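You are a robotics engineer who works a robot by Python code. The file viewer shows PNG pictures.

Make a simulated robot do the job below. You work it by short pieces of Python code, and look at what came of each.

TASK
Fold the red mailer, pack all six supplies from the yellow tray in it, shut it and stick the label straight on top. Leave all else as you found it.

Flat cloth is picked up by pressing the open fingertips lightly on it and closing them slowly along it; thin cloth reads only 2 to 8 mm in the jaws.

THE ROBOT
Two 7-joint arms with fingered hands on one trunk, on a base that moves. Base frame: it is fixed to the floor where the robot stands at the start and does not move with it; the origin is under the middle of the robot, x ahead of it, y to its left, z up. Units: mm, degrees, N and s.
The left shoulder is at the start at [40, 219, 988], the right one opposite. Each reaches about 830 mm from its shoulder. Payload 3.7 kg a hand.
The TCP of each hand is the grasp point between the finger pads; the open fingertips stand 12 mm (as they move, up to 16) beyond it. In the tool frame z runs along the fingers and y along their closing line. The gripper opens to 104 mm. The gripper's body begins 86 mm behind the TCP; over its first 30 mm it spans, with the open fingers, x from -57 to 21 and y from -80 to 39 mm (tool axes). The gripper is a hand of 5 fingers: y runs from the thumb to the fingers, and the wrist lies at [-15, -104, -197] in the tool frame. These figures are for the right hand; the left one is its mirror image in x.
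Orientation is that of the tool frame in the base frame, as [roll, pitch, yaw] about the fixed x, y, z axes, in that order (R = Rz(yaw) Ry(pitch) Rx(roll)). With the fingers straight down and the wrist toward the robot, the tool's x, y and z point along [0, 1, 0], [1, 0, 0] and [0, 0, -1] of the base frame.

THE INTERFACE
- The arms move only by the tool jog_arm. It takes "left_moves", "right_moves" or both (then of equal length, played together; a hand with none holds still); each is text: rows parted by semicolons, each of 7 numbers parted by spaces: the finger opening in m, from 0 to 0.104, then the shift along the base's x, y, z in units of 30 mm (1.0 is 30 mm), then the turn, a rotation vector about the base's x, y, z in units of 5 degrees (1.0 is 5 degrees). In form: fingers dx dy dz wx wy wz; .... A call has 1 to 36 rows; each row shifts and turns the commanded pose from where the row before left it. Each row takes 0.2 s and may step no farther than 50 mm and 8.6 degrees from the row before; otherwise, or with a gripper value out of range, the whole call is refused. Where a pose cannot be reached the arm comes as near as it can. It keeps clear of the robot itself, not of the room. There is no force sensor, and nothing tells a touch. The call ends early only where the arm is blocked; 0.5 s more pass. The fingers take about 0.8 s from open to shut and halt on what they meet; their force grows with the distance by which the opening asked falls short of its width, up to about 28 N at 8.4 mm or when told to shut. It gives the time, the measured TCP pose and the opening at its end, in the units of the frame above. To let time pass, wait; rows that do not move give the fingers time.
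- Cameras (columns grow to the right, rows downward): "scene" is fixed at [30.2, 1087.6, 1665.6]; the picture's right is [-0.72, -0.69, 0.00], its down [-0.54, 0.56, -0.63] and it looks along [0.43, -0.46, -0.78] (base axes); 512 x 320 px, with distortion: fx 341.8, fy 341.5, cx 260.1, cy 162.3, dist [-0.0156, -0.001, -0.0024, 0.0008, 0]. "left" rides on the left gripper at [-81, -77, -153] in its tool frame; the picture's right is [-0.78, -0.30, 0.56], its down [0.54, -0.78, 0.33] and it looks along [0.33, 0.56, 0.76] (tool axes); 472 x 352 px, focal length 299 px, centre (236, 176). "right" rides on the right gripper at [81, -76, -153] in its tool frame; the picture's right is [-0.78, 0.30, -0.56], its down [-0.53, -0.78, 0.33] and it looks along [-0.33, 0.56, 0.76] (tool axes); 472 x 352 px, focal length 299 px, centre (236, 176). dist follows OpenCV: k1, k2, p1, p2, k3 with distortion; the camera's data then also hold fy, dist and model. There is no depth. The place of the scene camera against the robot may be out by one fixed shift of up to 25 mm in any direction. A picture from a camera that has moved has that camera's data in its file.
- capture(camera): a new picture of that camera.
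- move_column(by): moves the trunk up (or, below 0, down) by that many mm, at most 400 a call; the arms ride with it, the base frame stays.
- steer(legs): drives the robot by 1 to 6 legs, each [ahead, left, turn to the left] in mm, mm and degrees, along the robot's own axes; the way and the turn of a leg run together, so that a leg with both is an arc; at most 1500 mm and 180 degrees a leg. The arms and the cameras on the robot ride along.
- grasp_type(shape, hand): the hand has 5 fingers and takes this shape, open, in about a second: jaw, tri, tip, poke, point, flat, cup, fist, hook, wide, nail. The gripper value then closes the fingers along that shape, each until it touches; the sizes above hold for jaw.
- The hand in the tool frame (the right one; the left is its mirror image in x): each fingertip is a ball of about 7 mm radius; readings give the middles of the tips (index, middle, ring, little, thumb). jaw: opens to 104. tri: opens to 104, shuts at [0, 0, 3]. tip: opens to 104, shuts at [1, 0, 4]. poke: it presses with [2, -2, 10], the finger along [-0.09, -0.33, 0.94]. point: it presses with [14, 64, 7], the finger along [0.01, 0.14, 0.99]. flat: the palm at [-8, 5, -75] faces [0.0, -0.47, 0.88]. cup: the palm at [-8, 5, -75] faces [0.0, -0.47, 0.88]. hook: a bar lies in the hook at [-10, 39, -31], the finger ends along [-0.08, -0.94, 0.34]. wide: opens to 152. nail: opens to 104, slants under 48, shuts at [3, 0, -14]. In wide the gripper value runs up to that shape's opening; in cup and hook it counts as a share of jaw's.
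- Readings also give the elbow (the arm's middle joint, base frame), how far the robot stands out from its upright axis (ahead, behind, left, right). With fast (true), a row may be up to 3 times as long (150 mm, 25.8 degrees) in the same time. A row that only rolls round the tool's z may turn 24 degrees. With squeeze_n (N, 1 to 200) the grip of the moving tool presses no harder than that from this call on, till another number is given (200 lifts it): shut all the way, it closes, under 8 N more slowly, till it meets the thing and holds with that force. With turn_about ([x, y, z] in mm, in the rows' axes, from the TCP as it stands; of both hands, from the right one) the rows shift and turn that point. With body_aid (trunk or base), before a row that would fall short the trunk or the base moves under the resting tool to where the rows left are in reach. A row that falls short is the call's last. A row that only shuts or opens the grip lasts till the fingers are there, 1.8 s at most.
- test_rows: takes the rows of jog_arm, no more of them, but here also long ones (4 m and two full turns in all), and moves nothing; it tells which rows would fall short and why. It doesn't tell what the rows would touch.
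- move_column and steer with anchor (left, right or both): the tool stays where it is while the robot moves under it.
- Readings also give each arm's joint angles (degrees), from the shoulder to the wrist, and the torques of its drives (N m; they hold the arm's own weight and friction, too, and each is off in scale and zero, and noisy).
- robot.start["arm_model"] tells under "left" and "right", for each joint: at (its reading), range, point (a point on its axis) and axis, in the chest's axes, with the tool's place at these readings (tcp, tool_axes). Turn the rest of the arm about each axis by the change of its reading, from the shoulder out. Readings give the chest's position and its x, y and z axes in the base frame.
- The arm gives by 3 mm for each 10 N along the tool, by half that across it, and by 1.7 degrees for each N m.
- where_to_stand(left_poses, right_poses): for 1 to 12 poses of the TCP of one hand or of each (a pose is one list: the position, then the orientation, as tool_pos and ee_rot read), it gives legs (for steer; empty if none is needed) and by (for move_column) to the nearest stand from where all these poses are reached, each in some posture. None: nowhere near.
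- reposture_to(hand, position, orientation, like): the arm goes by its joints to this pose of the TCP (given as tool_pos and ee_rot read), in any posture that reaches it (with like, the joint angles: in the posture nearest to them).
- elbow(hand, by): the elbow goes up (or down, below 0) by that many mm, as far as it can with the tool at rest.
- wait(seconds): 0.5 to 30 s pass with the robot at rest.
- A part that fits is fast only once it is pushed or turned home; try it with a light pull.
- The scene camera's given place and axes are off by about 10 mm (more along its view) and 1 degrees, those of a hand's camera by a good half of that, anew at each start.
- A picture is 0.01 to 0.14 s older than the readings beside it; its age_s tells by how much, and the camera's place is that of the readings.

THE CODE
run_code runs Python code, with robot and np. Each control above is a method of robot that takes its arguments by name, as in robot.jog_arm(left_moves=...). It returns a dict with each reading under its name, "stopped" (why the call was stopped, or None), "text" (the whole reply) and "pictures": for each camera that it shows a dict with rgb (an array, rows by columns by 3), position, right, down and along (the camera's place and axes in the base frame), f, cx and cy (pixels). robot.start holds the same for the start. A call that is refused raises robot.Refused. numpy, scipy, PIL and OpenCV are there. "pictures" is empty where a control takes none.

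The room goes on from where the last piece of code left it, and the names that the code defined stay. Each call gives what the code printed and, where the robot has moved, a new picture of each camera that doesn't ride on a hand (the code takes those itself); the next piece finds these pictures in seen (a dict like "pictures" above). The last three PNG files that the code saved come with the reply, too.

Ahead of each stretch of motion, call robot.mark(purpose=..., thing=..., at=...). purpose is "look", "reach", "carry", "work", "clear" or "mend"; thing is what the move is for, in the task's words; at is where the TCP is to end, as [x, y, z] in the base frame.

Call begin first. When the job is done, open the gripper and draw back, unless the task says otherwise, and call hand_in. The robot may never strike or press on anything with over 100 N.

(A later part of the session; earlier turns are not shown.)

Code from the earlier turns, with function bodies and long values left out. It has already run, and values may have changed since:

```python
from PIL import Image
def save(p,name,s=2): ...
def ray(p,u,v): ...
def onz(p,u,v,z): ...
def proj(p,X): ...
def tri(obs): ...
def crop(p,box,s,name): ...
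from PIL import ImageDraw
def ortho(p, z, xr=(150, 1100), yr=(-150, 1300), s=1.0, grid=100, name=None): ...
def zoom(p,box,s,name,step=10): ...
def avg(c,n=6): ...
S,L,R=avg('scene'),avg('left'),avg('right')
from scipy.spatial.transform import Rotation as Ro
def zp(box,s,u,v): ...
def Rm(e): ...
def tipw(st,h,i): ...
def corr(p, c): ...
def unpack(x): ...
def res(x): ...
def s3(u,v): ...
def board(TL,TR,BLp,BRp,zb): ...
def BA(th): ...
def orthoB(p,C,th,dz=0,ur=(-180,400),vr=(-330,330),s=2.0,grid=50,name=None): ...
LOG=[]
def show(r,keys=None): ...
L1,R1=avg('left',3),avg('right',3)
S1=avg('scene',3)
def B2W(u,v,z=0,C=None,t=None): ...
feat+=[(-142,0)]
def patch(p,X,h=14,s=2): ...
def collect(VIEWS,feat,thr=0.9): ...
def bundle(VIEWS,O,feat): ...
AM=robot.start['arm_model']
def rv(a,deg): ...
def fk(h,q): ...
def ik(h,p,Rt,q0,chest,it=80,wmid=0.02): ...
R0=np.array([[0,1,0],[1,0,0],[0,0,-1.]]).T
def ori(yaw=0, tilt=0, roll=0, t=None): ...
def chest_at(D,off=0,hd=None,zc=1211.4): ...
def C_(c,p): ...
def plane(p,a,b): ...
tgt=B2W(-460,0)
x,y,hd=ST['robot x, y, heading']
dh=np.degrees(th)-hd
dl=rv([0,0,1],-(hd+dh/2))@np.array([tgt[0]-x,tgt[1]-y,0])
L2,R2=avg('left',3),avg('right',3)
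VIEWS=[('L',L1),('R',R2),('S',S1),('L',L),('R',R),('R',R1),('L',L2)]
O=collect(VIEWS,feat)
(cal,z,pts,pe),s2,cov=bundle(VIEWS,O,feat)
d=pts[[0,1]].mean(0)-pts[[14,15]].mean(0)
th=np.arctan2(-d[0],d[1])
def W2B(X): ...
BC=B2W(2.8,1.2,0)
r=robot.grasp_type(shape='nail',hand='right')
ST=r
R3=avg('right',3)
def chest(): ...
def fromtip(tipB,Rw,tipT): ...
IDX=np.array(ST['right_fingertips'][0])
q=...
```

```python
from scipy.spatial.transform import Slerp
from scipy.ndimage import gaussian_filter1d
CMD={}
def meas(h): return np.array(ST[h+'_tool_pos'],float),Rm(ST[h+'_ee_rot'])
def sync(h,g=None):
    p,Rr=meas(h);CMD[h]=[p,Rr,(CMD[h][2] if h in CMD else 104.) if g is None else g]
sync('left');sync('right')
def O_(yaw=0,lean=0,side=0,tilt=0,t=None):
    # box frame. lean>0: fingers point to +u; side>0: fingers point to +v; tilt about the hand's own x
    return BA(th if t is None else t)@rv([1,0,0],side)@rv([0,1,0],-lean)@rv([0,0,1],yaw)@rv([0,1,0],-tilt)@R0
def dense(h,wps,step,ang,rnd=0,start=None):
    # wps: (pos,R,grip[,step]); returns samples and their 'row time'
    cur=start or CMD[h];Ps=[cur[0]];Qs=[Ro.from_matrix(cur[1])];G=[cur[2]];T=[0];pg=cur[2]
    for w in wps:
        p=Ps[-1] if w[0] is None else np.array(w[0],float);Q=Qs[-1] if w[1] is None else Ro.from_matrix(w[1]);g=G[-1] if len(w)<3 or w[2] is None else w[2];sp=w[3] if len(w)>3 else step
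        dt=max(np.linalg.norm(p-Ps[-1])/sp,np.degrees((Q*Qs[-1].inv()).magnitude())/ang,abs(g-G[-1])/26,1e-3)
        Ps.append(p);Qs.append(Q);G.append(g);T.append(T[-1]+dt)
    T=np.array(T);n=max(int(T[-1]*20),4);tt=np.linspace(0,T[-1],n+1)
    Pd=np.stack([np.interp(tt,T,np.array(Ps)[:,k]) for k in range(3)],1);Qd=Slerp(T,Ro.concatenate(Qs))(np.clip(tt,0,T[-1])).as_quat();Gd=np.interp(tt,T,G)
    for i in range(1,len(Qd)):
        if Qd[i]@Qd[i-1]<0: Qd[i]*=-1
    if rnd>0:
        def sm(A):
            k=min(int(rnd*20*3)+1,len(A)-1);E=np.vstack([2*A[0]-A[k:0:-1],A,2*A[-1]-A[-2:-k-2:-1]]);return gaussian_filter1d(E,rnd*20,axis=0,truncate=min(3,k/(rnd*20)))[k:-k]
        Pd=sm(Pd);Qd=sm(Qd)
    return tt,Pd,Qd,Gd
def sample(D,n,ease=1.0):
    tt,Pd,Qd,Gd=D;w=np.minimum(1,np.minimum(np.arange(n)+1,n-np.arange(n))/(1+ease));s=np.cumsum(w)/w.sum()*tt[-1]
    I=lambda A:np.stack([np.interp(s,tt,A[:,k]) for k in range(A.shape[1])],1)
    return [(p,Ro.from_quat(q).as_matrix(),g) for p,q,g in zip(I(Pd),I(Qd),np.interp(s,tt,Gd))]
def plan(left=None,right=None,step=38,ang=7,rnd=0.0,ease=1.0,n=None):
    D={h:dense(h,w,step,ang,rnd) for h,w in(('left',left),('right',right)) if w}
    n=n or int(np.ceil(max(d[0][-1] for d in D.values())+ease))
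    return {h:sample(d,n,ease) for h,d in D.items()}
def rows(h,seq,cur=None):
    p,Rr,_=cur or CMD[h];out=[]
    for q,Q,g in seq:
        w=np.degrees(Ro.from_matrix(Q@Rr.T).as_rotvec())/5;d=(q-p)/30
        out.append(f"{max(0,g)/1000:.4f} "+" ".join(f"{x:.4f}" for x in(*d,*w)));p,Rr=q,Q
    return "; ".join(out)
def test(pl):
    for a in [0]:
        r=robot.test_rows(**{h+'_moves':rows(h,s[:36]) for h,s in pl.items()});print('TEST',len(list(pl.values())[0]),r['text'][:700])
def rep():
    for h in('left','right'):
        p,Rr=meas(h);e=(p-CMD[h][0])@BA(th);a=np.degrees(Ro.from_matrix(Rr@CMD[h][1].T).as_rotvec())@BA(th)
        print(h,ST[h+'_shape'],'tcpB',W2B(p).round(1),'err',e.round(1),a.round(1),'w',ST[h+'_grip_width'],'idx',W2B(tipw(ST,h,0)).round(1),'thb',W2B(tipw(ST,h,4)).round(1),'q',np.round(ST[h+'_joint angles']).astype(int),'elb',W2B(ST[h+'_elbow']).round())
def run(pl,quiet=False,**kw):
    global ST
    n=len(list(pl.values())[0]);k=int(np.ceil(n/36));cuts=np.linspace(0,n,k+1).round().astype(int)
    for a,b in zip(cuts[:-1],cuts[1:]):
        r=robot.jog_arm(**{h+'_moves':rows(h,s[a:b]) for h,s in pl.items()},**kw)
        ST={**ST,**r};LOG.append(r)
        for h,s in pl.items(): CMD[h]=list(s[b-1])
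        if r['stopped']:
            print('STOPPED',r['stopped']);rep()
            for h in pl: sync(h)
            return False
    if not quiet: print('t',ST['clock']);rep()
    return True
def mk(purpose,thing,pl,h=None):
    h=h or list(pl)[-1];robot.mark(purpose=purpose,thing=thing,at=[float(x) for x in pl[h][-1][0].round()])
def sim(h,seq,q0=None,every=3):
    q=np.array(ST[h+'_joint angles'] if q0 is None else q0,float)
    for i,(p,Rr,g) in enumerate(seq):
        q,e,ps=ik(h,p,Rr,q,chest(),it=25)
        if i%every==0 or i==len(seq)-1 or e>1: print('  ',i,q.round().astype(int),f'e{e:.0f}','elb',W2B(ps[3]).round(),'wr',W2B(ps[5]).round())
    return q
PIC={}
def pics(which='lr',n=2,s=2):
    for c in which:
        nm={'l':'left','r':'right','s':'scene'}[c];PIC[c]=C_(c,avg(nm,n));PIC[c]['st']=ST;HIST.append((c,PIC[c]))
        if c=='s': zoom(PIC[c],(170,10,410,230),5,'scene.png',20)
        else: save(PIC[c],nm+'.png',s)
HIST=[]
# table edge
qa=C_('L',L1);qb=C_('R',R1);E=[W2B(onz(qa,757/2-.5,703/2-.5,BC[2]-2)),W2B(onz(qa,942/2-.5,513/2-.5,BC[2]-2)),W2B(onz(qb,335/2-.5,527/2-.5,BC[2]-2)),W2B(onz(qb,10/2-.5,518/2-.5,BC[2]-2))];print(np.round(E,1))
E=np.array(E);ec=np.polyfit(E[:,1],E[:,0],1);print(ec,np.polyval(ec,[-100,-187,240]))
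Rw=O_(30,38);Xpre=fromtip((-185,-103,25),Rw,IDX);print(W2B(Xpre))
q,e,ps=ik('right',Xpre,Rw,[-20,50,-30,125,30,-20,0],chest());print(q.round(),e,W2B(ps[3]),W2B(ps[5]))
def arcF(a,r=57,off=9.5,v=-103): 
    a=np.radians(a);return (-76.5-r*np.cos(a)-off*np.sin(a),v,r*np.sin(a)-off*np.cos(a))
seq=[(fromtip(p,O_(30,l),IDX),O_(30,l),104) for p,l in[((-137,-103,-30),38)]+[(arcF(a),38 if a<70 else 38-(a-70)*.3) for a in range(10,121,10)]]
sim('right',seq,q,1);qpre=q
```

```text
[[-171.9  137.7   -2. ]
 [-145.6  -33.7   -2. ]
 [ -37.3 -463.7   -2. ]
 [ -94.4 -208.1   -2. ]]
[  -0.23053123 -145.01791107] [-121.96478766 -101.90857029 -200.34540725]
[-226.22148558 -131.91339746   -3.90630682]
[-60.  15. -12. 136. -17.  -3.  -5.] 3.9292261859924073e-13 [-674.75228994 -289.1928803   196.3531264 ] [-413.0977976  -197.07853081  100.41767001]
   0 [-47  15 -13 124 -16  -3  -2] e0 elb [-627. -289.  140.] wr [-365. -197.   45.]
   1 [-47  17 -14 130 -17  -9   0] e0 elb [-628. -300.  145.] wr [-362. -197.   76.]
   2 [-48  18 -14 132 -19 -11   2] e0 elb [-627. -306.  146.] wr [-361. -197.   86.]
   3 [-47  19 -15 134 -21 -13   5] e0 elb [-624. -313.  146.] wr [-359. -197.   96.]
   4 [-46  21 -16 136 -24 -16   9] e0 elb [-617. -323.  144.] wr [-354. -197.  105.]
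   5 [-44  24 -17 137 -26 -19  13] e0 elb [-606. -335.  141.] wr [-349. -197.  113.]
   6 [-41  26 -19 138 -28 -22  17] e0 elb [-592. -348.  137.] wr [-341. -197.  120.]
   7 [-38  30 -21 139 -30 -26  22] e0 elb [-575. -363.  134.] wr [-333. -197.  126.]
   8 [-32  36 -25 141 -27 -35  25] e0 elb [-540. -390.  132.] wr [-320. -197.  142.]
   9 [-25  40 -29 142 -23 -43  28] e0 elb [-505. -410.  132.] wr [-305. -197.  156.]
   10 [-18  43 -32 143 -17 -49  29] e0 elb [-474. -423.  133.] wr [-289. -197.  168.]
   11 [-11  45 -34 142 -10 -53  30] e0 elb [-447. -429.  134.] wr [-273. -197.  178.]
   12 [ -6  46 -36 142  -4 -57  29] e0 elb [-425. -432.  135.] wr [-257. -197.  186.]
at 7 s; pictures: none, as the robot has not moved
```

```python
def eul(Rw): return [float(x) for x in Ro.from_matrix(Rw).as_euler('xyz',degrees=True)]
for tipB,o in[((-170,-200,70),(35,38)),((-120,-260,100),(35,38)),((-175,-130,30),(30,40))]:
    Rw=O_(*o);X=fromtip(tipB,Rw,IDX)
    q,e,ps=ik('right',X,Rw,[-20,50,-30,125,30,-20,0],chest());print(tipB,q.round(),round(e,1),W2B(ps[3]).round(),W2B(ps[5]).round())
    q0=np.array(ST['right_joint angles']);c,A=chest();p0=meas('right')[0]
    for s_ in np.linspace(0,1,9):
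        x,Rr,ps,_=fk('right',q0+(q-q0)*s_);x=A@x+c;Rr=A@Rr
        d=(X-p0)/np.linalg.norm(X-p0)
        print('    ',W2B(x).round(),'idx',W2B(x+Rr@IDX).round(),'off',np.linalg.norm(np.cross(x-p0,d)).round())
Rw=O_(30,40)
pl=plan(right=[(B2W(-80,-200,250),O_(30,20),104),(fromtip((-170,-200,60),Rw,IDX),Rw),(fromtip((-165,-103,-10),Rw,IDX),Rw)],rnd=1.5)
test(pl);sim('right',pl['right'],every=2)
```

```text
(-170, -200, 70) [-66.  36.  12. 143.   8.  -2.  -6.] 23.6 [-643. -400.  243.] [-380. -305.  153.]
     [-35.  67. 437.] idx [ 23.  67. 434.] off 4.0
     [-103.  124.  360.] idx [-55. 136. 329.] off 104.0
     [-157.  138.  365.] idx [-134.  164.  318.] off 147.0
     [-152.  107.  394.] idx [-158.  145.  351.] off 120.0
     [-104.   39.  388.] idx [-128.   87.  366.] off 46.0
     [-59. -46. 327.] idx [-84.   6. 333.] off 40.0
     [ -55. -129.  230.] idx [-65. -79. 258.] off 82.0
     [-103. -194.  130.] idx [ -89. -151.  166.] off 73.0
     [-192. -233.   55.] idx [-155. -200.   84.] off 15.0
(-120, -260, 100) [-66.  48.  28. 140.  34.  -2. -12.] 31.8 [-597. -455.  266.] [-329. -365.  187.]
     [-35.  67. 437.] idx [ 23.  67. 434.] off 4.0
     [-106.  116.  377.] idx [-61. 130. 344.] off 100.0
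     [-148.  114.  401.] idx [-128.  143.  355.] off 124.0
     [-123.   56.  436.] idx [-130.   99.  397.] off 84.0
     [-64. -39. 422.] idx [-85.  13. 406.] off 68.0
     [ -21. -142.  354.] idx [-40. -88. 364.] off 111.0
     [ -22. -227.  259.] idx [ -26. -177.  289.] off 125.0
     [ -64. -279.  167.] idx [ -48. -238.  203.] off 94.0
     [-140. -293.   92.] idx [-103. -260.  122.] off 21.0
(-175, -130, 30) [-60.  18.  -7. 136.  -9.  -0.  -8.] 0.0 [-668. -310.  197.] [-406. -224.   97.]
     [-35.  67. 437.] idx [ 23.  67. 434.] off 4.0
     [-100.  132.  346.] idx [-52. 143. 316.] off 106.0
     [-166.  165.  336.] idx [-142.  187.  288.] off 169.0
     [-181.  158.  364.] idx [-186.  193.  317.] off 170.0
     [-141.  116.  371.] idx [-168.  160.  345.] off 112.0
     [-86.  50. 321.] idx [-117.   99.  324.] off 37.0
     [-66. -26. 217.] idx [-82.  22. 246.] off 55.0
     [-110.  -99.   96.] idx [-97. -58. 135.] off 61.0
     [-215. -159.   -0.] idx [-175. -130.   30.] off 0.0
TEST 20 right hand would fall short: row 8, 9, 10, 11, 12, 13, 14, 15, 16, 17, 18 (row 8: joint 4 at its end (1 is at the shoulder); short by 22.0 mm and 2.0 degrees; another posture of the arm reaches the last pose; with body_aid the robot looks for a place from which the rows are in reach)
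right fingertips at the last pose, as now bent (base frame): [[299.0, 285.0, 839.0], [239.0, 233.0, 845.0], [241.0, 218.0, 854.0], [244.0, 207.0, 860.0], [233.0, 212.0, 775.0]]
   0 [133  10 -89  93 -85  91 -98] e0 elb [-185. -249.  580.] wr [-145.   39.  620.]
   2 [132  24 -92 113 -91  84 -98] e0 elb [-193. -324.  562.] wr [-168.  -32.  570.]
   4 [ 126   39  -92  130 -102   81 -102] e0 elb [-205. -397.  516.] wr [-188. -104.  519.]
   6 [ 116   56  -90  142 -113   76 -112] e0 elb [-243. -467.  450.] wr [-207. -176.  468.]
   7 [ 109   66  -88  144 -118   72 -119] e24 elb [-278. -496.  414.] wr [-203. -214.  446.]
   8 [ 101   76  -87  144 -125   66 -126] e58 elb [-324. -517.  384.] wr [-199. -254.  419.]
   9 [  89   86  -85  144 -135   58 -129] e98 elb [-378. -529.  366.] wr [-203. -293.  381.]
   10 [  78   96  -87  144 -151   49 -127] e143 elb [-432. -531.  369.] wr [-222. -329.  333.]
   11 [  90  104 -116  144 -164   43 -122] e164 elb [-475. -526.  357.] wr [-258. -348.  272.]
   12 [ 120  126 -147  144 -164   37 -154] e159 elb [-562. -476.  263.] wr [-297. -355.  232.]
   13 [ 117  140 -147  144 -164   26 -172] e159 elb [-621. -425.  245.] wr [-337. -360.  210.]
   14 [ 114  147 -147  144 -164   13 -172] e146 elb [-647. -396.  246.] wr [-360. -359.  199.]
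   15 [ 114  147 -147  144 -164    6 -172] e160 elb [-649. -394.  245.] wr [-361. -359.  199.]
   16 [ 115  147 -147  144 -164    1 -172] e197 elb [-646. -394.  241.] wr [-358. -359.  200.]
   17 [ 117  147 -147  144 -164   -1 -172] e243 elb [-642. -394.  233.] wr [-352. -359.  202.]
   18 [ 119  147 -147  144 -164   -1 -172] e290 elb [-636. -394.  223.] wr [-345. -359.  205.]
   19 [ 121  147 -147  144 -164    0 -172] e314 elb [-632. -394.  218.] wr [-341. -359.  207.]
at 7 s; pictures: scene
```

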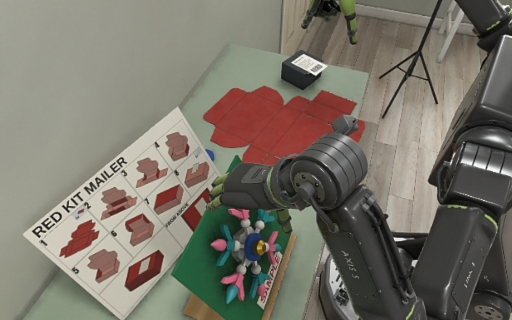

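```python
Rw=O_(30,40);X=fromtip((-178,-122,35),Rw,IDX)
q,e,ps=ik('right',X,Rw,[-58,18,-7,136,-9,0,-8],chest());print(q.round(),e)
robot.mark(purpose='reach',thing='red mailer front wall',at=[float(x) for x in X.round()])
r=robot.reposture_to(hand='right',position=[float(x) for x in X],orientation=eul(Rw),like=[float(x) for x in q]);ST={**ST,**r};print(r['stopped'],r['clock'],r['chest position'])
CMD['right']=[X,Rw,104.];rep();pics('r')
```

```text
[-61.  17.  -8. 137. -11.  -1.  -8.] 2.922725159305087e-13
None 14.1 [-9.7, 339.4, 1212.1]
left jaw tcpB [-120.4  487.2  347.5] err [-0.9 -0.6  0. ] [-0.  -0.1  0. ] w 103.6 idx [-62.4 480.6 344.5] thb [-179.2  487.8  345.5] q [ -10   80   59  110   87 -103   11] elb [-411.  538.  327.]
right nail tcpB [-220.4 -150.5    4.8] err [-2.3  0.4  0.1] [-0.1  0.1 -0. ] w 103.8 idx [-181.1 -122.5   35.2] thb [-258.7 -180.8  -29.8] q [-60  18  -8 137  -8  -2 -10] elb [-672. -305.  195.]
at 14 s; pictures: scene, right.png
```

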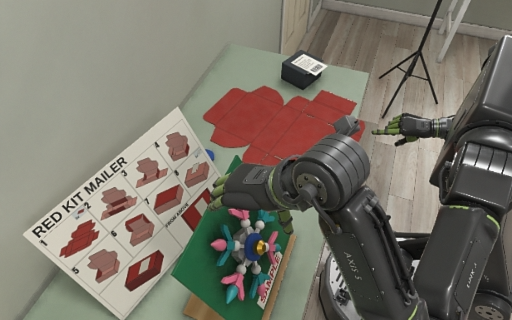

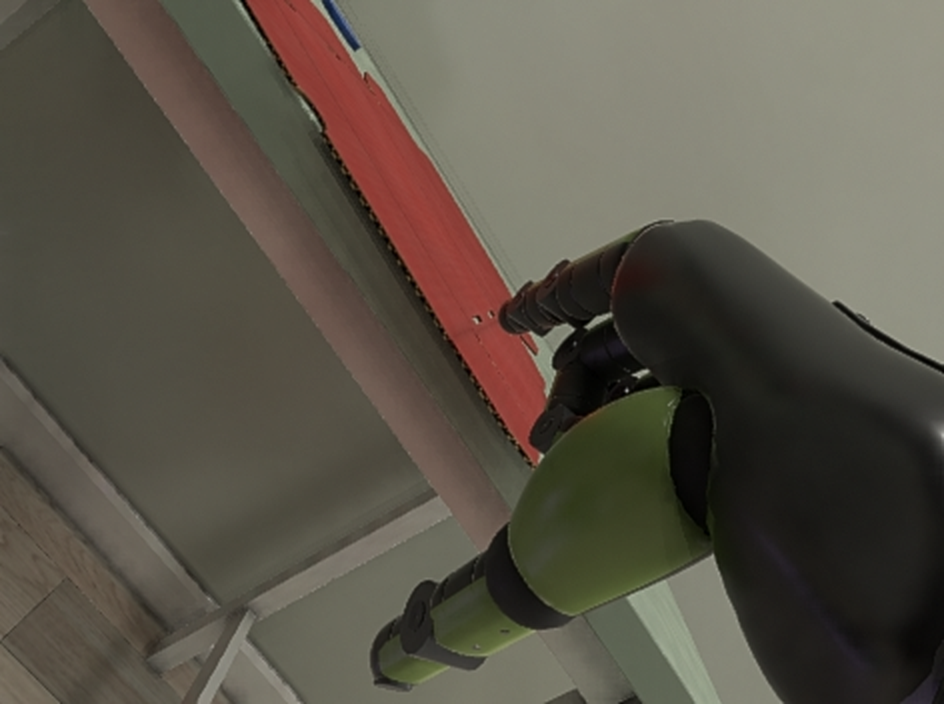

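```python
def hingeT(p0,ax,ang):
    Q=rv(ax,ang);p0=np.array(p0,float);return lambda X:(np.asarray(X,float)-p0)@Q.T+p0
def model(A):
    g=lambda k:A.get(k,0.);Z=lambda L:np.array([(a,b,0.) for a,b in L]);M={}
    M['base']=Z([(-76.5,-117),(-76.5,117),(76.5,117),(76.5,-117)])
    f=hingeT((-76.5,0,0),(0,1,0),g('F'));b=hingeT((76.5,0,0),(0,-1,0),g('B'));l0=hingeT((148.5,0,0),(0,-1,0),g('lid'));t0=hingeT((299,0,0),(0,-1,0),g('tuck'))
    M['F']=f(Z([(-76.5,-114),(-147,-114),(-147,-11),(-139,-8),(-136,0),(-139,8),(-147,11),(-147,114),(-76.5,114)]))
    M['B']=b(Z([(76.5,-114),(148.5,-114),(148.5,114),(76.5,114)]))
    M['lid']=b(l0(Z([(148.5,-107),(299,-107),(299,107),(148.5,107)])))
    M['tuck']=b(l0(t0(Z([(299,-102),(352,-102),(361,-98),(364,-89),(364,89),(361,98),(352,102),(299,102)]))))
    for s_,n in((1,'L'),(-1,'R')):
        H=lambda v,k:hingeT((0,v*s_,0),(s_,0,0),g(k))
        Zs=lambda L:Z([(a,c*s_) for a,c in L])
        M['eF'+n]=f(H(113.5,'eF'+n)(Zs([(-80,114),(-80,184),(-83,187),(-130,187),(-142.5,162),(-145,114)])))
        M['eB'+n]=b(H(113.5,'eB'+n)(Zs([(81,114),(81,184),(84,187),(130.5,187),(143.5,162),(146,114)])))
        M['o'+n]=H(117,'o'+n)(Zs([(-78,117),(-78,189),(78,189),(78,117)]))
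        M['i'+n]=H(117,'o'+n)(H(189,'s'+n)(H(195,'i'+n)(Zs([(-73.5,195),(-71,264.5),(-54,264.5),(-53,267.5),(-28,267.5),(-27,264.5),(27,264.5),(28,267.5),(53,267.5),(54,264.5),(71,264.5),(73.5,195)]))))
        M['d'+n]=b(l0(H(107,'d'+n)(Zs([(151,107),(155,123),(166,138),(186,154),(216,168.5),(269,168.5),(292,107)]))))
        for k,u in enumerate((40.5,-40.5)): M[f'sl{n}{k}']=Zs([(u-15.5,109),(u+15.5,109),(u+15.5,114),(u-15.5,114)])
    return M
ANG={}
def over(p,name,A=None,box=None,s=3,keys=None,extra=None,col=(0,255,255)):
    A=ANG if A is None else A;H,W=p['rgb'].shape[:2];box=box or(0,0,W,H)
    im=Image.fromarray(p['rgb']).crop(box);im=im.resize((im.width*s,im.height*s),Image.BICUBIC);d=ImageDraw.Draw(im)
    polys=[v for k,v in model(A).items() if keys is None or k in keys]+(extra or [])
    for X in polys:
        X=np.asarray(X,float);X=np.vstack([X,X[:1]]);X=np.vstack([np.linspace(a,b,6) for a,b in zip(X[:-1],X[1:])])@BA(th).T+BC
        ok=(X-p['position'])@p['along']>15;uv=(proj(p,X)+.5-box[:2])*s
        for i in range(len(X)-1):
            if ok[i] and ok[i+1]: d.line([*uv[i],*uv[i+1]],fill=col,width=1)
    for u in range(int(np.ceil(box[0]/20))*20,box[2],20):
        x=(u-box[0]+.5)*s; d.line([x,0,x,6],fill=(255,255,0)); d.text((x+1,6),str(u),fill=(255,255,0))
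    for v in range(int(np.ceil(box[1]/20))*20,box[3],20):
        y=(v-box[1]+.5)*s; d.line([0,y,6,y],fill=(255,255,0)); d.text((8,y-5),str(v),fill=(255,255,0))
    im.save(name)
over(PIC['r'],'right.png',box=(110,0,310,250),s=6,keys=['F','eFR','slR0','slR1','tuck'],extra=[[(-147,-114,-3),(-147,114,-3)]])
print(W2B(PIC['r']['position']))
```

```text
[-401.01968988 -120.35698095   51.6721136 ]
at 14 s; pictures: right.png
```

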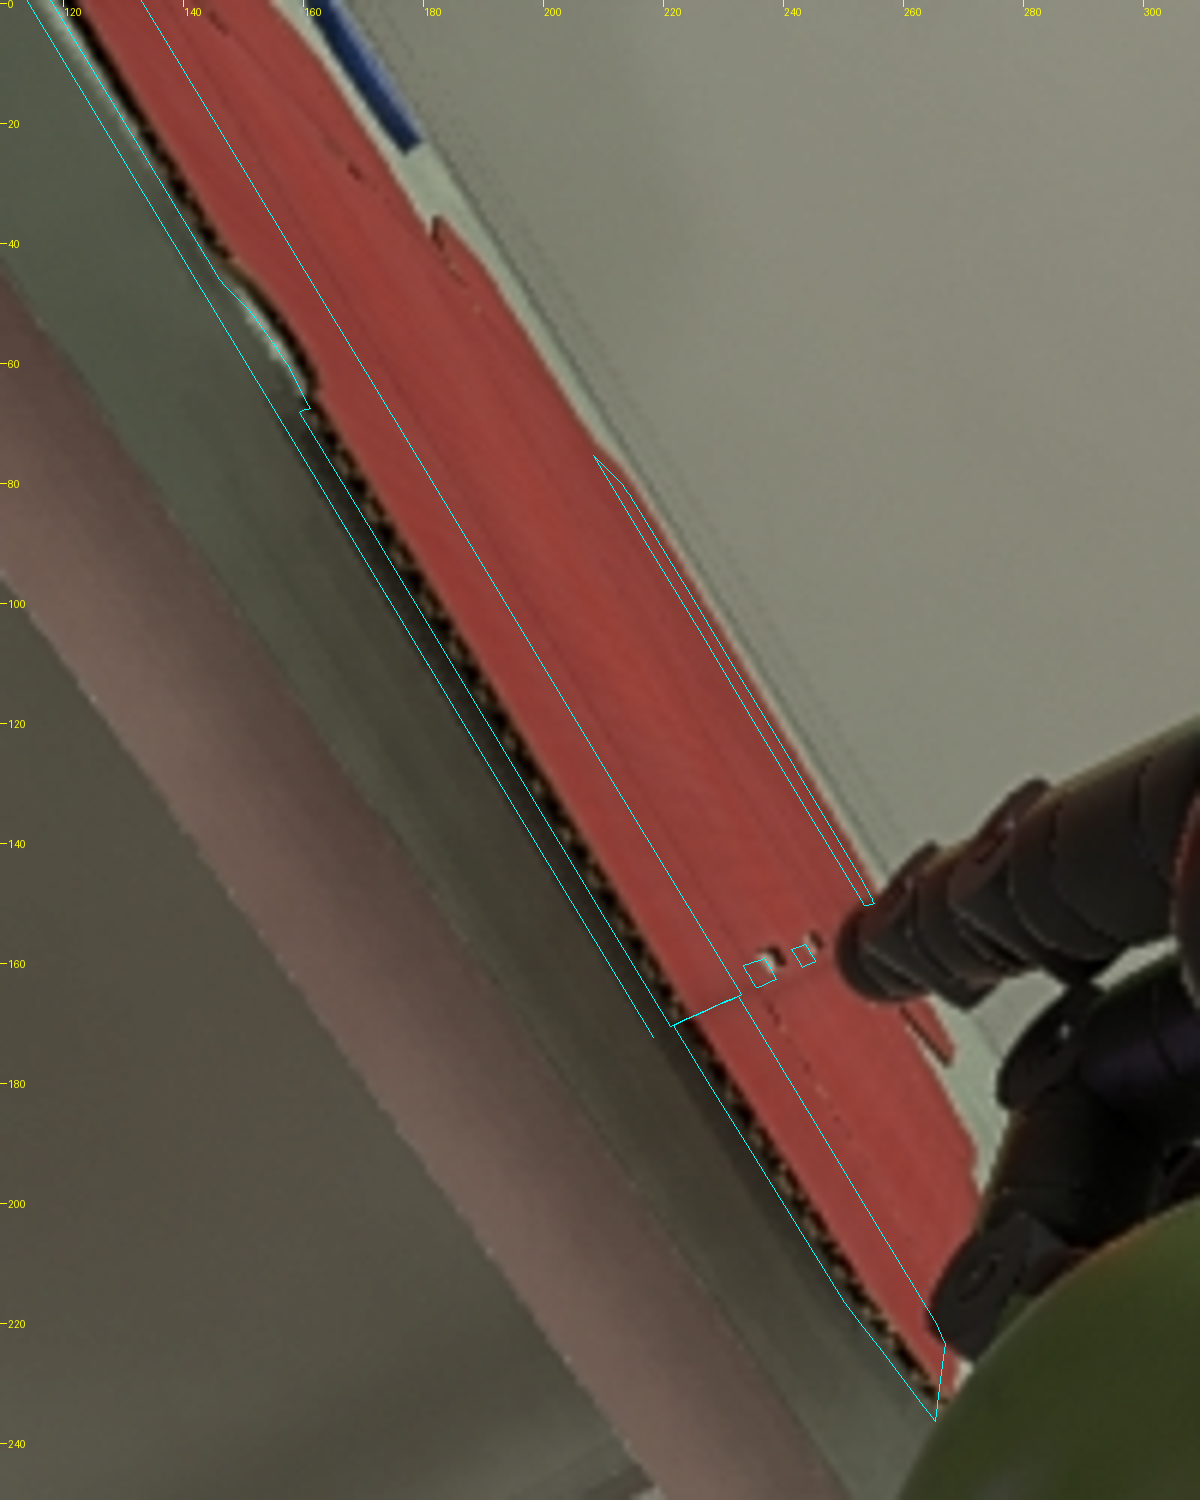

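```python
BC[2]=852.
def mfit(p,name='right.png'): pass
RL=O_(-90,20,tilt=-1.0)
plL=plan(left=[(B2W(-70,230,325),O_(-45,8),104),(B2W(3,32,90),RL,80),(B2W(3,32,17),RL,80,25)],rnd=1.2)
test(plL);sim('left',plL['left'],every=2)
```

```text
TEST 20 left hand would fall short: row 16, 17, 18, 19, 20 (row 16: joint 1, 2 at its end (1 is at the shoulder); short by 8.0 mm and 1.0 degrees; another posture of the arm reaches the last pose; with body_aid the robot looks for a place from which the rows are in reach)
left fingertips at the last pose, as now bent (base frame): [[446.0, 394.0, 864.0], [462.0, 396.0, 869.0], [477.0, 398.0, 879.0], [484.0, 402.0, 902.0], [428.0, 509.0, 869.0]]
   0 [ -14   81   61  111   90 -100   11] e0 elb [-416.  540.  326.] wr [-221.  491.  540.]
   2 [-13  84  54 119  96 -91  11] e0 elb [-409.  541.  343.] wr [-208.  439.  531.]
   4 [ -8  92  42 124 102 -77  10] e0 elb [-399.  540.  383.] wr [-191.  388.  522.]
   6 [-11 105  36 126 108 -59   5] e0 elb [-384.  527.  449.] wr [-169.  336.  509.]
   8 [-23 115  38 128 108 -43   0] e0 elb [-346.  505.  490.] wr [-145.  291.  475.]
   10 [-36 126  39 128 101 -29  -1] e0 elb [-291.  473.  511.] wr [-121.  250.  425.]
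   12 [-48 137  41 124  89 -20   1] e0 elb [-229.  431.  509.] wr [-96. 208. 372.]
   14 [-61 146  44 117  79 -16   1] e0 elb [-175.  388.  482.] wr [-71. 167. 320.]
   15 [-66 147  48 113  77 -16  -2] e18 elb [-162.  383.  461.] wr [-58. 159. 302.]
   16 [-66 147  46 110  71 -13   2] e61 elb [-162.  383.  460.] wr [-46. 168. 298.]
   17 [-66 147  44 109  59 -11  11] e94 elb [-162.  383.  460.] wr [-39. 177. 291.]
   18 [-66 147  43 108  45 -10  24] e125 elb [-162.  384.  459.] wr [-36. 183. 287.]
   19 [-66 147  42 107  36 -10  33] e139 elb [-162.  384.  459.] wr [-34. 186. 284.]
at 14 s; pictures: scene
```

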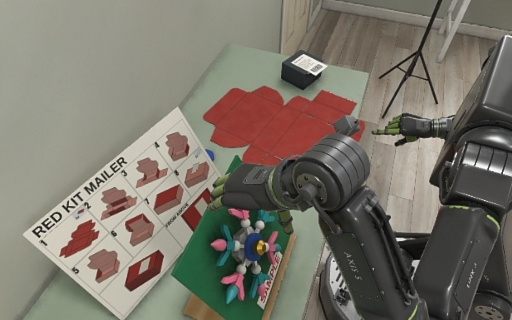

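```python
def handpts(h,X,Rw):
    m=1 if h=='right' else -1
    P_=np.array([[6,58,3],[-28,60,0],[-43,57,-19],[0,-59,2],[81,-76,-153],[-15,-104,-197],[-15,50,-70]],float);P_[:,0]*=m
    return X+P_@Rw.T
GB=np.array([[261,713,850],[389,773,1120],[290,1000,1120],[163,940,850]],float)
def dboard(X):
    a=GB[0];e1=GB[3]-a;e2=GB[1]-a;g=np.linspace(0,1,25);Q=(a+g[:,None,None]*e1+g[None,:,None]*e2).reshape(-1,3)
    return np.min(np.linalg.norm(np.atleast_2d(X)[:,None]-Q[None],axis=2))
def jsim(h,q,n=11):
    q0=np.array(ST[h+'_joint angles']);c,A=chest()
    for s_ in np.linspace(0,1,n):
        x,Rr,ps,_=fk(h,q0+(q-q0)*s_);x=A@x+c;Rr=A@Rr;ps=ps@A.T+c
        arm=np.linspace(ps[3],ps[5],8)
        print('    ',W2B(x).round(),'hand-board',dboard(handpts(h,x,Rr)).round(),'forearm-board',dboard(arm).round(),'lowest',(handpts(h,x,Rr)[:,2].min()-BC[2]).round())
for z_ in (60,):
    X=B2W(3,32,z_);q,e,ps=ik('left',X,RL,[45,35,-50,100,80,-60,-40],chest());print(q.round(),e,W2B(ps[3]).round());jsim('left',q)
for via in[(-110,300,250),(-130,260,200)]:
    plL=plan(left=[(B2W(*via),O_(-15,0),104),(B2W(-30,70,110),O_(-70,10),80),(B2W(3,32,60),RL,80),(B2W(3,32,17),RL,80,25)],rnd=1.2)
    test(plL);sim('left',plL['left'],every=3);print([dboard(handpts('left',p,Q)).round() for p,Q,g in plL['left']])
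```

```text
[ 53.  34. -64. 107.  63. -60. -33.] 2.4995955471655444e-13 [-193.  385.  205.]
     [-121.  486.  347.] hand-board 89.0 forearm-board 332.0 lowest 344.0
     [-100.  481.  302.] hand-board 38.0 forearm-board 289.0 lowest 298.0
     [-76. 463. 256.] hand-board 5.0 forearm-board 240.0 lowest 252.0
     [-51. 433. 214.] hand-board 15.0 forearm-board 190.0 lowest 210.0
     [-26. 391. 176.] hand-board 28.0 forearm-board 145.0 lowest 173.0
     [ -4. 339. 145.] hand-board 3.0 forearm-board 108.0 lowest 142.0
     [ 12. 279. 120.] hand-board 35.0 forearm-board 83.0 lowest 115.0
     [ 22. 214. 101.] hand-board 78.0 forearm-board 78.0 lowest 95.0
     [ 24. 149.  86.] hand-board 117.0 forearm-board 105.0 lowest 81.0
     [17. 87. 73.] hand-board 171.0 forearm-board 120.0 lowest 69.0
     [ 3. 32. 60.] hand-board 224.0 forearm-board 131.0 lowest 54.0
TEST 20 left hand would fall short: row 16, 17, 18, 19, 20 (row 16: joint 1, 2 at its end (1 is at the shoulder); short by 11.0 mm and 3.0 degrees; another posture of the arm reaches the last pose; with body_aid the robot looks for a place from which the rows are in reach)
left fingertips at the last pose, as now bent (base frame): [[446.0, 393.0, 864.0], [462.0, 395.0, 869.0], [477.0, 397.0, 879.0], [483.0, 401.0, 902.0], [428.0, 509.0, 869.0]]
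   0 [ -16   80   62  112   88 -100   13] e0 elb [-418.  539.  321.] wr [-222.  490.  534.]
   3 [-18  80  53 129  89 -89  24] e0 elb [-418.  539.  320.] wr [-214.  405.  484.]
   6 [-12  93  28 138  84 -66  32] e0 elb [-395.  540.  383.] wr [-197.  329.  432.]
   9 [-32 121  26 136  72 -31  39] e0 elb [-311.  489.  499.] wr [-159.  269.  378.]
   12 [-53 138  37 127  57 -19  42] e0 elb [-212.  424.  495.] wr [-111.  207.  325.]
   15 [-66 147  44 114  61 -14  21] e22 elb [-162.  383.  460.] wr [-66. 167. 286.]
   16 [-66 147  44 111  60 -12  17] e59 elb [-162.  383.  460.] wr [-52. 172. 288.]
   17 [-66 147  43 109  54 -11  19] e92 elb [-162.  384.  459.] wr [-42. 179. 287.]
   18 [-66 147  42 108  43 -10  27] e124 elb [-162.  384.  459.] wr [-36. 184. 285.]
   19 [-66 147  42 107  35 -10  33] e139 elb [-162.  384.  459.] wr [-34. 187. 283.]
[np.float64(79.0), np.float64(69.0), np.float64(62.0), np.float64(58.0), np.float64(55.0), np.float64(55.0), np.float64(66.0), np.float64(92.0), np.float64(124.0), np.float64(134.0), np.float64(142.0), np.float64(156.0), np.float64(175.0), np.float64(194.0), np.float64(208.0), np.float64(212.0), np.float64(216.0), np.float64(218.0), np.float64(217.0), np.float64(216.0)]
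TEST 21 left hand would fall short: row 7, 8, 19, 20, 21 (row 7: joint 4 at its end (1 is at the shoulder); short by 13.0 mm and 1.0 degrees; another posture of the arm reaches the last pose; with body_aid the robot looks for a place from which the rows are in reach)
left fingertips at the last pose, as now bent (base frame): [[446.0, 394.0, 864.0], [462.0, 396.0, 869.0], [476.0, 397.0, 878.0], [483.0, 401.0, 901.0], [428.0, 509.0, 869.0]]
   0 [ -16   79   62  113   88 -100   13] e0 elb [-420.  539.  318.] wr [-224.  490.  532.]
   3 [-21  76  56 132  87 -91  25] e0 elb [-428.  536.  303.] wr [-226.  404.  471.]
   6 [-16  85  32 144  77 -75  39] e5 elb [-406.  540.  338.] wr [-221.  325.  412.]
   7 [-13  96  20 144  73 -61  46] e15 elb [-390.  538.  396.] wr [-209.  307.  396.]
   8 [-21 110  19 144  67 -46  53] e11 elb [-359.  519.  462.] wr [-201.  286.  381.]
   9 [-30 118  23 143  61 -38  57] e0 elb [-324.  499.  489.] wr [-191.  267.  367.]
   12 [-49 135  34 133  49 -24  56] e0 elb [-232.  441.  499.] wr [-138.  220.  331.]
   15 [-62 147  41 119  55 -14  35] e1 elb [-169.  384.  476.] wr [-84. 171. 293.]
   16 [-66 147  44 115  60 -14  23] e18 elb [-162.  384.  460.] wr [-68. 167. 285.]
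   17 [-66 147  44 112  60 -12  17] e57 elb [-162.  383.  460.] wr [-53. 172. 288.]
   18 [-66 147  43 109  54 -11  19] e91 elb [-162.  384.  459.] wr [-43. 178. 287.]
   19 [-66 147  42 108  43 -10  26] e123 elb [-162.  384.  459.] wr [-36. 184. 285.]
   20 [-66 147  42 107  35 -10  33] e139 elb [-162.  384.  459.] wr [-34. 187. 283.]
[np.float64(79.0), np.float64(68.0), np.float64(64.0), np.float64(61.0), np.float64(59.0), np.float64(58.0), np.float64(66.0), np.float64(82.0), np.float64(107.0), np.float64(136.0), np.float64(146.0), np.float64(152.0), np.float64(163.0), np.float64(178.0), np.float64(195.0), np.float64(208.0), np.float64(212.0), np.float64(216.0), np.float64(218.0), np.float64(217.0), np.float64(216.0)]
at 14 s; pictures: scene
```

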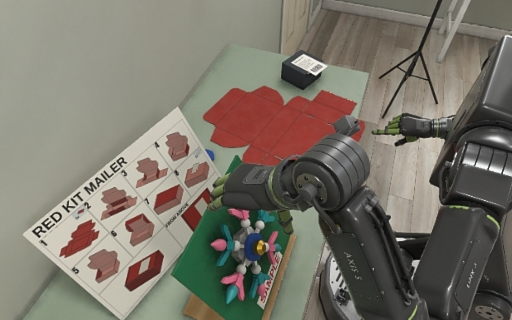

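```python
def jsim(h,q,n=11,q0=None):
    q0=np.array(ST[h+'_joint angles'] if q0 is None else q0);c,A=chest()
    for s_ in np.linspace(0,1,n):
        x,Rr,ps,_=fk(h,q0+(q-q0)*s_);x=A@x+c;Rr=A@Rr;ps=ps@A.T+c
        arm=np.linspace(ps[3],ps[5],8)
        print('    ',W2B(x).round(),'hand-board',dboard(handpts(h,x,Rr)).round(),'forearm-board',dboard(arm).round(),'lowest',(handpts(h,x,Rr)[:,2].min()-BC[2]).round())
Xh=B2W(3,32,60);qh,e,ps=ik('left',Xh,RL,[45,35,-50,100,80,-60,-40],chest())
for via,o in[((-90,170,320),(-10,0)),((-90,150,300),(-25,0))]:
    plL=plan(left=[(B2W(-115,300,345),O_(o[0]*.6,0),104),(B2W(*via),O_(*o),104)],rnd=1)
    test(plL);q1=sim('left',plL['left'],every=3);print([int(dboard(handpts('left',p,Q))) for p,Q,g in plL['left']]);jsim('left',qh,9,q1)
```

```text
TEST 10 every row is in reach
left fingertips at the last pose, as now bent (base frame): [[379.0, 564.0, 1170.0], [380.0, 581.0, 1169.0], [381.0, 598.0, 1173.0], [377.0, 613.0, 1192.0], [262.0, 568.0, 1171.0]]
   0 [ -14   81   61  112   89 -101   14] e0 elb [-416.  540.  327.] wr [-223.  487.  542.]
   3 [ -9  90  52 126  95 -93  33] e0 elb [-403.  541.  374.] wr [-219.  385.  542.]
   6 [ -5 113  38 133 101 -71  50] e0 elb [-390.  511.  493.] wr [-208.  285.  533.]
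   9 [-22 129  52 134  97 -62  66] e0 elb [-326.  461.  551.] wr [-190.  203.  517.]
[87, 90, 94, 98, 101, 106, 120, 139, 161, 174]
     [-90. 170. 320.] hand-board 175.0 forearm-board 358.0 lowest 317.0
     [-61. 251. 322.] hand-board 103.0 forearm-board 319.0 lowest 317.0
     [-48. 315. 298.] hand-board 40.0 forearm-board 282.0 lowest 291.0
     [-39. 346. 251.] hand-board 14.0 forearm-board 231.0 lowest 244.0
     [-26. 338. 193.] hand-board 15.0 forearm-board 174.0 lowest 186.0
     [-10. 292. 138.] hand-board 19.0 forearm-board 124.0 lowest 131.0
     [  4. 216.  97.] hand-board 85.0 forearm-board 93.0 lowest 89.0
     [  9. 124.  72.] hand-board 135.0 forearm-board 115.0 lowest 65.0
     [ 3. 32. 60.] hand-board 224.0 forearm-board 131.0 lowest 54.0
TEST 11 every row is in reach
left fingertips at the last pose, as now bent (base frame): [[380.0, 530.0, 1150.0], [385.0, 546.0, 1149.0], [390.0, 562.0, 1153.0], [391.0, 577.0, 1172.0], [268.0, 564.0, 1151.0]]
   0 [ -14   81   61  112   89 -101   13] e0 elb [-416.  540.  327.] wr [-223.  489.  542.]
   3 [-10  88  53 124  97 -92  26] e0 elb [-404.  541.  366.] wr [-217.  399.  542.]
   6 [ -5 107  38 132 103 -71  36] e0 elb [-393.  524.  462.] wr [-204.  310.  531.]
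   9 [-22 125  47 134  99 -54  50] e0 elb [-331.  473.  537.] wr [-182.  222.  502.]
   10 [-26 128  50 134  97 -53  53] e0 elb [-315.  464.  542.] wr [-178.  208.  497.]
[86, 90, 93, 97, 100, 106, 120, 137, 159, 186, 201]
     [-90. 150. 300.] hand-board 201.0 forearm-board 335.0 lowest 297.0
     [-56. 235. 305.] hand-board 117.0 forearm-board 298.0 lowest 298.0
     [-41. 302. 283.] hand-board 51.0 forearm-board 263.0 lowest 275.0
     [-32. 337. 239.] hand-board 18.0 forearm-board 217.0 lowest 230.0
     [-22. 331. 184.] hand-board 29.0 forearm-board 166.0 lowest 174.0
     [ -7. 285. 131.] hand-board 20.0 forearm-board 120.0 lowest 122.0
     [  5. 210.  92.] hand-board 90.0 forearm-board 92.0 lowest 83.0
     [  9. 120.  70.] hand-board 136.0 forearm-board 114.0 lowest 63.0
     [ 3. 32. 60.] hand-board 224.0 forearm-board 131.0 lowest 54.0
at 14 s; pictures: scene
```

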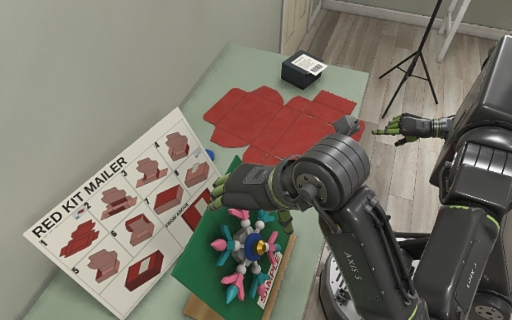

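```python
def swivel(h,q,dz):
    q=np.array(q,float);x0,Rt,ps,_=fk(h,q);z0=ps[3][2];lim=np.array(AM[h]['range'])
    for k in range(400):
        x,Rr,ps,ax=fk(h,q)
        if abs(ps[3][2]-z0)>=abs(dz): break
        J=np.vstack([np.cross(ax,x-ps).T,200*ax.T]);n=np.linalg.svd(J)[2][-1];ge=np.cross(ax[:3],ps[3]-ps[:3])[:,2]@n[:3]
        e=np.r_[x0-x,200*Ro.from_matrix(Rt@Rr.T).as_rotvec()]
        qn=q+np.degrees(np.linalg.pinv(J)@e+0.02*n*np.sign(ge*dz))
        if (qn<lim[:,0]+2).any() or (qn>lim[:,1]-2).any(): break
        q=qn
    return q,ps[3][2]-z0
for dz in(-60,-100,-150):
    q1,d=swivel('left',ST['left_joint angles'],dz);print(dz,q1.round(),round(d))
    plL=plan(left=[(B2W(-80,250,320),O_(-40,8),104),(B2W(3,32,90),RL,80),(B2W(3,32,17),RL,80,25)],rnd=1.2)
    sim('left',plL['left'],q1,every=3)
print([int(dboard(handpts('left',p,Q))) for p,Q,g in plL['left']])
```

```text
-60 [  20.   73.   37.  110.   81. -113.   10.] -29
   0 [  -1   79   50  112   88 -103   11] e0 elb [-405.  538.  315.] wr [-222.  490.  539.]
   3 [ -8  86  46 123  98 -85  12] e0 elb [-404.  541.  353.] wr [-204.  409.  521.]
   6 [-10 104  33 129 105 -56   7] e0 elb [-385.  528.  445.] wr [-175.  330.  494.]
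   9 [-32 123  35 130  97 -30   4] e0 elb [-309.  484.  507.] wr [-134.  263.  424.]
   12 [-53 140  41 122  79 -17   7] e0 elb [-208.  416.  501.] wr [-90. 195. 347.]
   14 [-66 147  47 114  75 -16   1] e10 elb [-162.  383.  461.] wr [-62. 158. 300.]
   15 [-66 147  46 111  71 -13   2] e57 elb [-162.  383.  460.] wr [-47. 167. 298.]
   16 [-66 147  44 109  60 -11  11] e92 elb [-162.  383.  460.] wr [-40. 177. 291.]
   17 [-66 147  43 108  45 -10  24] e124 elb [-162.  384.  459.] wr [-36. 183. 287.]
   18 [-66 147  42 107  36 -10  32] e139 elb [-162.  384.  459.] wr [-34. 186. 284.]
-100 [  20.   73.   37.  110.   81. -113.   10.] -29
   0 [  -1   79   50  112   88 -103   11] e0 elb [-405.  538.  315.] wr [-222.  490.  539.]
   3 [ -8  86  46 123  98 -85  12] e0 elb [-404.  541.  353.] wr [-204.  409.  521.]
   6 [-10 104  33 129 105 -56   7] e0 elb [-385.  528.  445.] wr [-175.  330.  494.]
   9 [-32 123  35 130  97 -30   4] e0 elb [-309.  484.  507.] wr [-134.  263.  424.]
   12 [-53 140  41 122  79 -17   7] e0 elb [-208.  416.  501.] wr [-90. 195. 347.]
   14 [-66 147  47 114  75 -16   1] e10 elb [-162.  383.  461.] wr [-62. 158. 300.]
   15 [-66 147  46 111  71 -13   2] e57 elb [-162.  383.  460.] wr [-47. 167. 298.]
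   16 [-66 147  44 109  60 -11  11] e92 elb [-162.  383.  460.] wr [-40. 177. 291.]
   17 [-66 147  43 108  45 -10  24] e124 elb [-162.  384.  459.] wr [-36. 183. 287.]
   18 [-66 147  42 107  36 -10  32] e139 elb [-162.  384.  459.] wr [-34. 186. 284.]
-150 [  20.   73.   37.  110.   81. -113.   10.] -29
   0 [  -1   79   50  112   88 -103   11] e0 elb [-405.  538.  315.] wr [-222.  490.  539.]
   3 [ -8  86  46 123  98 -85  12] e0 elb [-404.  541.  353.] wr [-204.  409.  521.]
   6 [-10 104  33 129 105 -56   7] e0 elb [-385.  528.  445.] wr [-175.  330.  494.]
   9 [-32 123  35 130  97 -30   4] e0 elb [-309.  484.  507.] wr [-134.  263.  424.]
   12 [-53 140  41 122  79 -17   7] e0 elb [-208.  416.  501.] wr [-90. 195. 347.]
   14 [-66 147  47 114  75 -16   1] e10 elb [-162.  383.  461.] wr [-62. 158. 300.]
   15 [-66 147  46 111  71 -13   2] e57 elb [-162.  383.  460.] wr [-47. 167. 298.]
   16 [-66 147  44 109  60 -11  11] e92 elb [-162.  383.  460.] wr [-40. 177. 291.]
   17 [-66 147  43 108  45 -10  24] e124 elb [-162.  384.  459.] wr [-36. 183. 287.]
   18 [-66 147  42 107  36 -10  32] e139 elb [-162.  384.  459.] wr [-34. 186. 284.]
[84, 83, 82, 81, 86, 107, 130, 143, 140, 142, 151, 167, 187, 210, 217, 221, 220, 217, 215]
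at 14 s; pictures: none, as the robot has not moved
```

```python
def jclear(h,q,n=15):
    q0=np.array(ST[h+'_joint angles']);c,A=chest();m=1e9;xs=[]
    for s_ in np.linspace(0,1,n):
        x,Rr,ps,_=fk(h,q0+(q-q0)*s_);x=A@x+c;Rr=A@Rr;m=min(m,dboard(handpts(h,x,Rr)));xs.append(x)
    xs=np.array(xs);d=xs[-1]-xs[0];d/=np.linalg.norm(d)
    return round(m),round(np.linalg.norm(np.cross(xs-xs[0],d),axis=1).max()),round(np.linalg.norm(np.diff(xs,axis=0),axis=1).sum())
for p,o in[((3,32,120),(-90,20)),((-20,80,200),(-80,15)),((-30,120,260),(-70,10)),((-40,150,300),(-60,10))]:
    q,e,ps=ik('left',B2W(*p),O_(*o),[65,45,-65,105,70,-60,-30],chest())
    for dz in(0,40,80,120):
        q1,d=swivel('left',q,dz) if dz else(q,0)
        print(p,dz,round(d),q1.round(),round(e),jclear('left',q1))
```

```text
(3, 32, 120) 0 0 [ 65.  37. -69. 110.  71. -61. -28.] 0 (7, 97, 575)
(3, 32, 120) 40 40 [ 75.  39. -81. 110.  75. -52. -25.] 0 (8, 90, 571)
(3, 32, 120) 80 81 [ 85.  39. -93. 110.  78. -44. -22.] 0 (6, 85, 573)
(3, 32, 120) 120 121 [  95.   38. -105.  110.   82.  -36.  -20.] 0 (7, 82, 585)
(-20, 80, 200) 0 0 [ 75.  47. -66. 118.  82. -65. -15.] 0 (5, 71, 478)
(-20, 80, 200) 40 42 [ 86.  49. -80. 118.  86. -56. -14.] 0 (15, 67, 478)
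(-20, 80, 200) 80 82 [ 98.  50. -94. 118.  90. -48. -14.] 0 (19, 65, 482)
(-20, 80, 200) 120 120 [ 109.   48. -107.  118.   95.  -40.  -14.] 0 (25, 65, 497)
(-30, 120, 260) 0 0 [ 84.  53. -64. 119.  92. -69.  -7.] 0 (22, 55, 411)
(-30, 120, 260) 40 42 [ 97.  56. -81. 119.  97. -60.  -8.] 0 (33, 52, 411)
(-30, 120, 260) 80 82 [111.  56. -98. 119. 102. -52.  -9.] 0 (41, 50, 416)
(-30, 120, 260) 120 120 [ 124.   54. -113.  119.  108.  -44.  -12.] 0 (45, 49, 437)
(-40, 150, 300) 0 0 [ 90.  59. -63. 122.  94. -71.   3.] 0 (44, 46, 367)
(-40, 150, 300) 40 41 [106.  62. -82. 122.  98. -62.   2.] 0 (53, 45, 368)
(-40, 150, 300) 80 81 [ 123.   61. -103.  122.  104.  -54.   -0.] 0 (58, 45, 375)
(-40, 150, 300) 120 121 [ 138.   58. -121.  122.  110.  -45.   -3.] 0 (60, 44, 404)
at 14 s; pictures: none, as the robot has not moved
```

```python
X=B2W(-65,140,320);Rw=O_(-55,8)
q,e,ps=ik('left',X,Rw,[92,60,-64,124,94,-70,5],chest());print(q.round(),e,jclear('left',q))
assert jclear('left',q)[0]>60
robot.mark(purpose='reach',thing='red mailer base',at=[float(x) for x in B2W(3,32,5).round()])
r=robot.reposture_to(hand='left',position=[float(x) for x in X],orientation=eul(Rw),like=[float(x) for x in q]);ST={**ST,**r};print(r['stopped'],r['clock'],r['chest position'])
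CMD['left']=[X,Rw,104.];rep();pics('l')
plL=plan(left=[(B2W(3,32,80),RL,80),(B2W(3,32,17),RL,80,25)],rnd=1.0);test(plL)
```

```text
[ 99.  59. -68. 125.  96. -72.  14.] 2.2855493688768555e-13 (56, 48, 372)
Traceback (most recent call last):
  File "code23", line 4, in <module>
    assert jclear('left',q)[0]>60
           ^^^^^^^^^^^^^^^^^^^^^^
AssertionError
at 14 s; pictures: none, as the robot has not moved
```

```python
X=B2W(-70,140,345);Rw=O_(-55,8)
q,e,ps=ik('left',X,Rw,[92,60,-64,124,94,-70,5],chest());print(q.round(),e,jclear('left',q))
assert jclear('left',q)[0]>58
robot.mark(purpose='reach',thing='red mailer base',at=[float(x) for x in B2W(3,32,5).round()])
r=robot.reposture_to(hand='left',position=[float(x) for x in X],orientation=eul(Rw),like=[float(x) for x in q]);ST={**ST,**r};print(r['stopped'],r['clock'],r['chest position'])
CMD['left']=[X,Rw,104.];rep();pics('l')
plL=plan(left=[(B2W(3,32,80),RL,80),(B2W(3,32,17),RL,80,25)],rnd=1.0);test(plL)
```

```text
[103.  58. -67. 124.  99. -75.  14.] 1.082655096620471e-13 (63, 48, 370)
None 19.0 [-8.1, 338.3, 1211.9]
left jaw tcpB [-69.9 138.8 344.2] err [ 0.1 -1.2 -0.8] [-0.1  0.1  0. ] w 103.8 idx [-41.5  87.7 345.2] thb [-102.8  187.1  337.6] q [101  57 -64 124  98 -76  15] elb [-233.  482.  406.]
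right nail tcpB [-2.172e+02 -1.511e+02  1.000e-01] err [ 1.  -0.2 -1.5] [-0.1  0.1 -0. ] w 103.8 idx [-177.9 -123.2   30.5] thb [-255.5 -181.4  -34.5] q [-60  18  -8 137 -11  -2  -7] elb [-672. -304.  190.]
TEST 12 every row is in reach
left fingertips at the last pose, as now bent (base frame): [[446.0, 394.0, 863.0], [462.0, 397.0, 868.0], [477.0, 398.0, 877.0], [484.0, 402.0, 900.0], [428.0, 510.0, 868.0]]
at 19 s; pictures: scene, left.png
```

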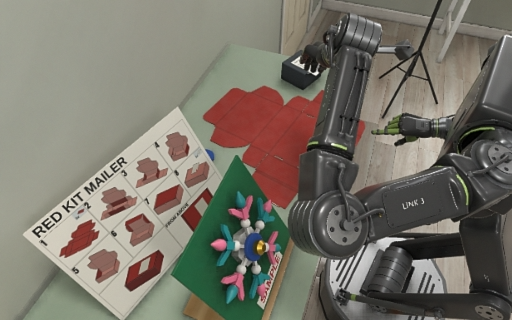

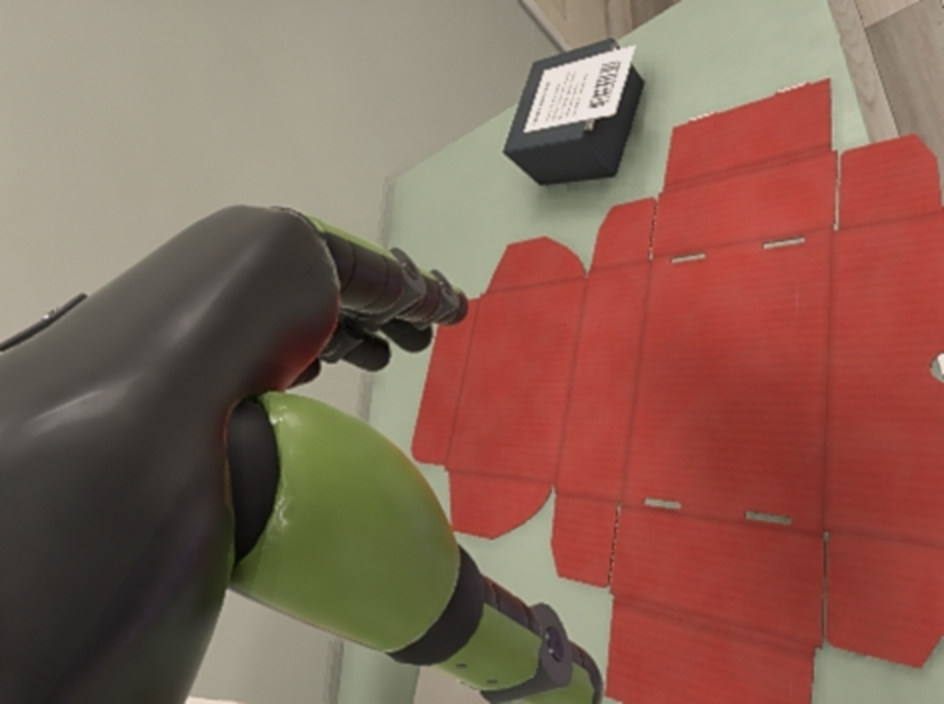

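```python
RL=O_(-90,20,tilt=1.5);RF=O_(30,40)
pl=plan(right=[(fromtip((-168,-106,-14),RF,IDX),RF,104,12),(fromtip((-138,-103,-31),RF,IDX),RF,104,8)],left=[(B2W(3,32,80),RL,80),(B2W(3,32,16),RL,80,22)],rnd=0.8)
mk('reach','red mailer base and front wall',pl,'left');run(pl);pics('lr');print(ST['left_fingertips'],ST['left_joint torques'])
over(PIC['l'],'left.png',s=2);over(PIC['r'],'right.png',s=2)
```

```text
t 22.5
left jaw tcpB [ 3.5 30.3 15. ] err [ 0.5 -1.7 -1. ] [-0.   0.2  0.1] w 80.9 idx [ -0.9 -17.   10.2] thb [ 4.9 78.  10.8] q [ 65  37 -87 104  67 -40 -29] elb [-173.  399.  249.]
right nail tcpB [-176.2 -134.1  -63.2] err [ 2.  -2.2 -1.9] [0.  0.1 0.1] w 103.8 idx [-136.9 -106.2  -32.8] thb [-214.5 -164.4  -97.8] q [-47  14 -13 123 -11   0  -8] elb [-631. -289.  136.]
[[-5.8, 47.2, 4.2], [10.9, 46.4, 3.7], [27.0, 47.0, 0.2], [42.3, 48.0, -14.0], [-0.1, -47.8, 3.2]] [12.16, 0.95, 6.32, 2.97, 0.01, 0.82, 0.12]
at 23 s; pictures: scene, left.png, right.png
```

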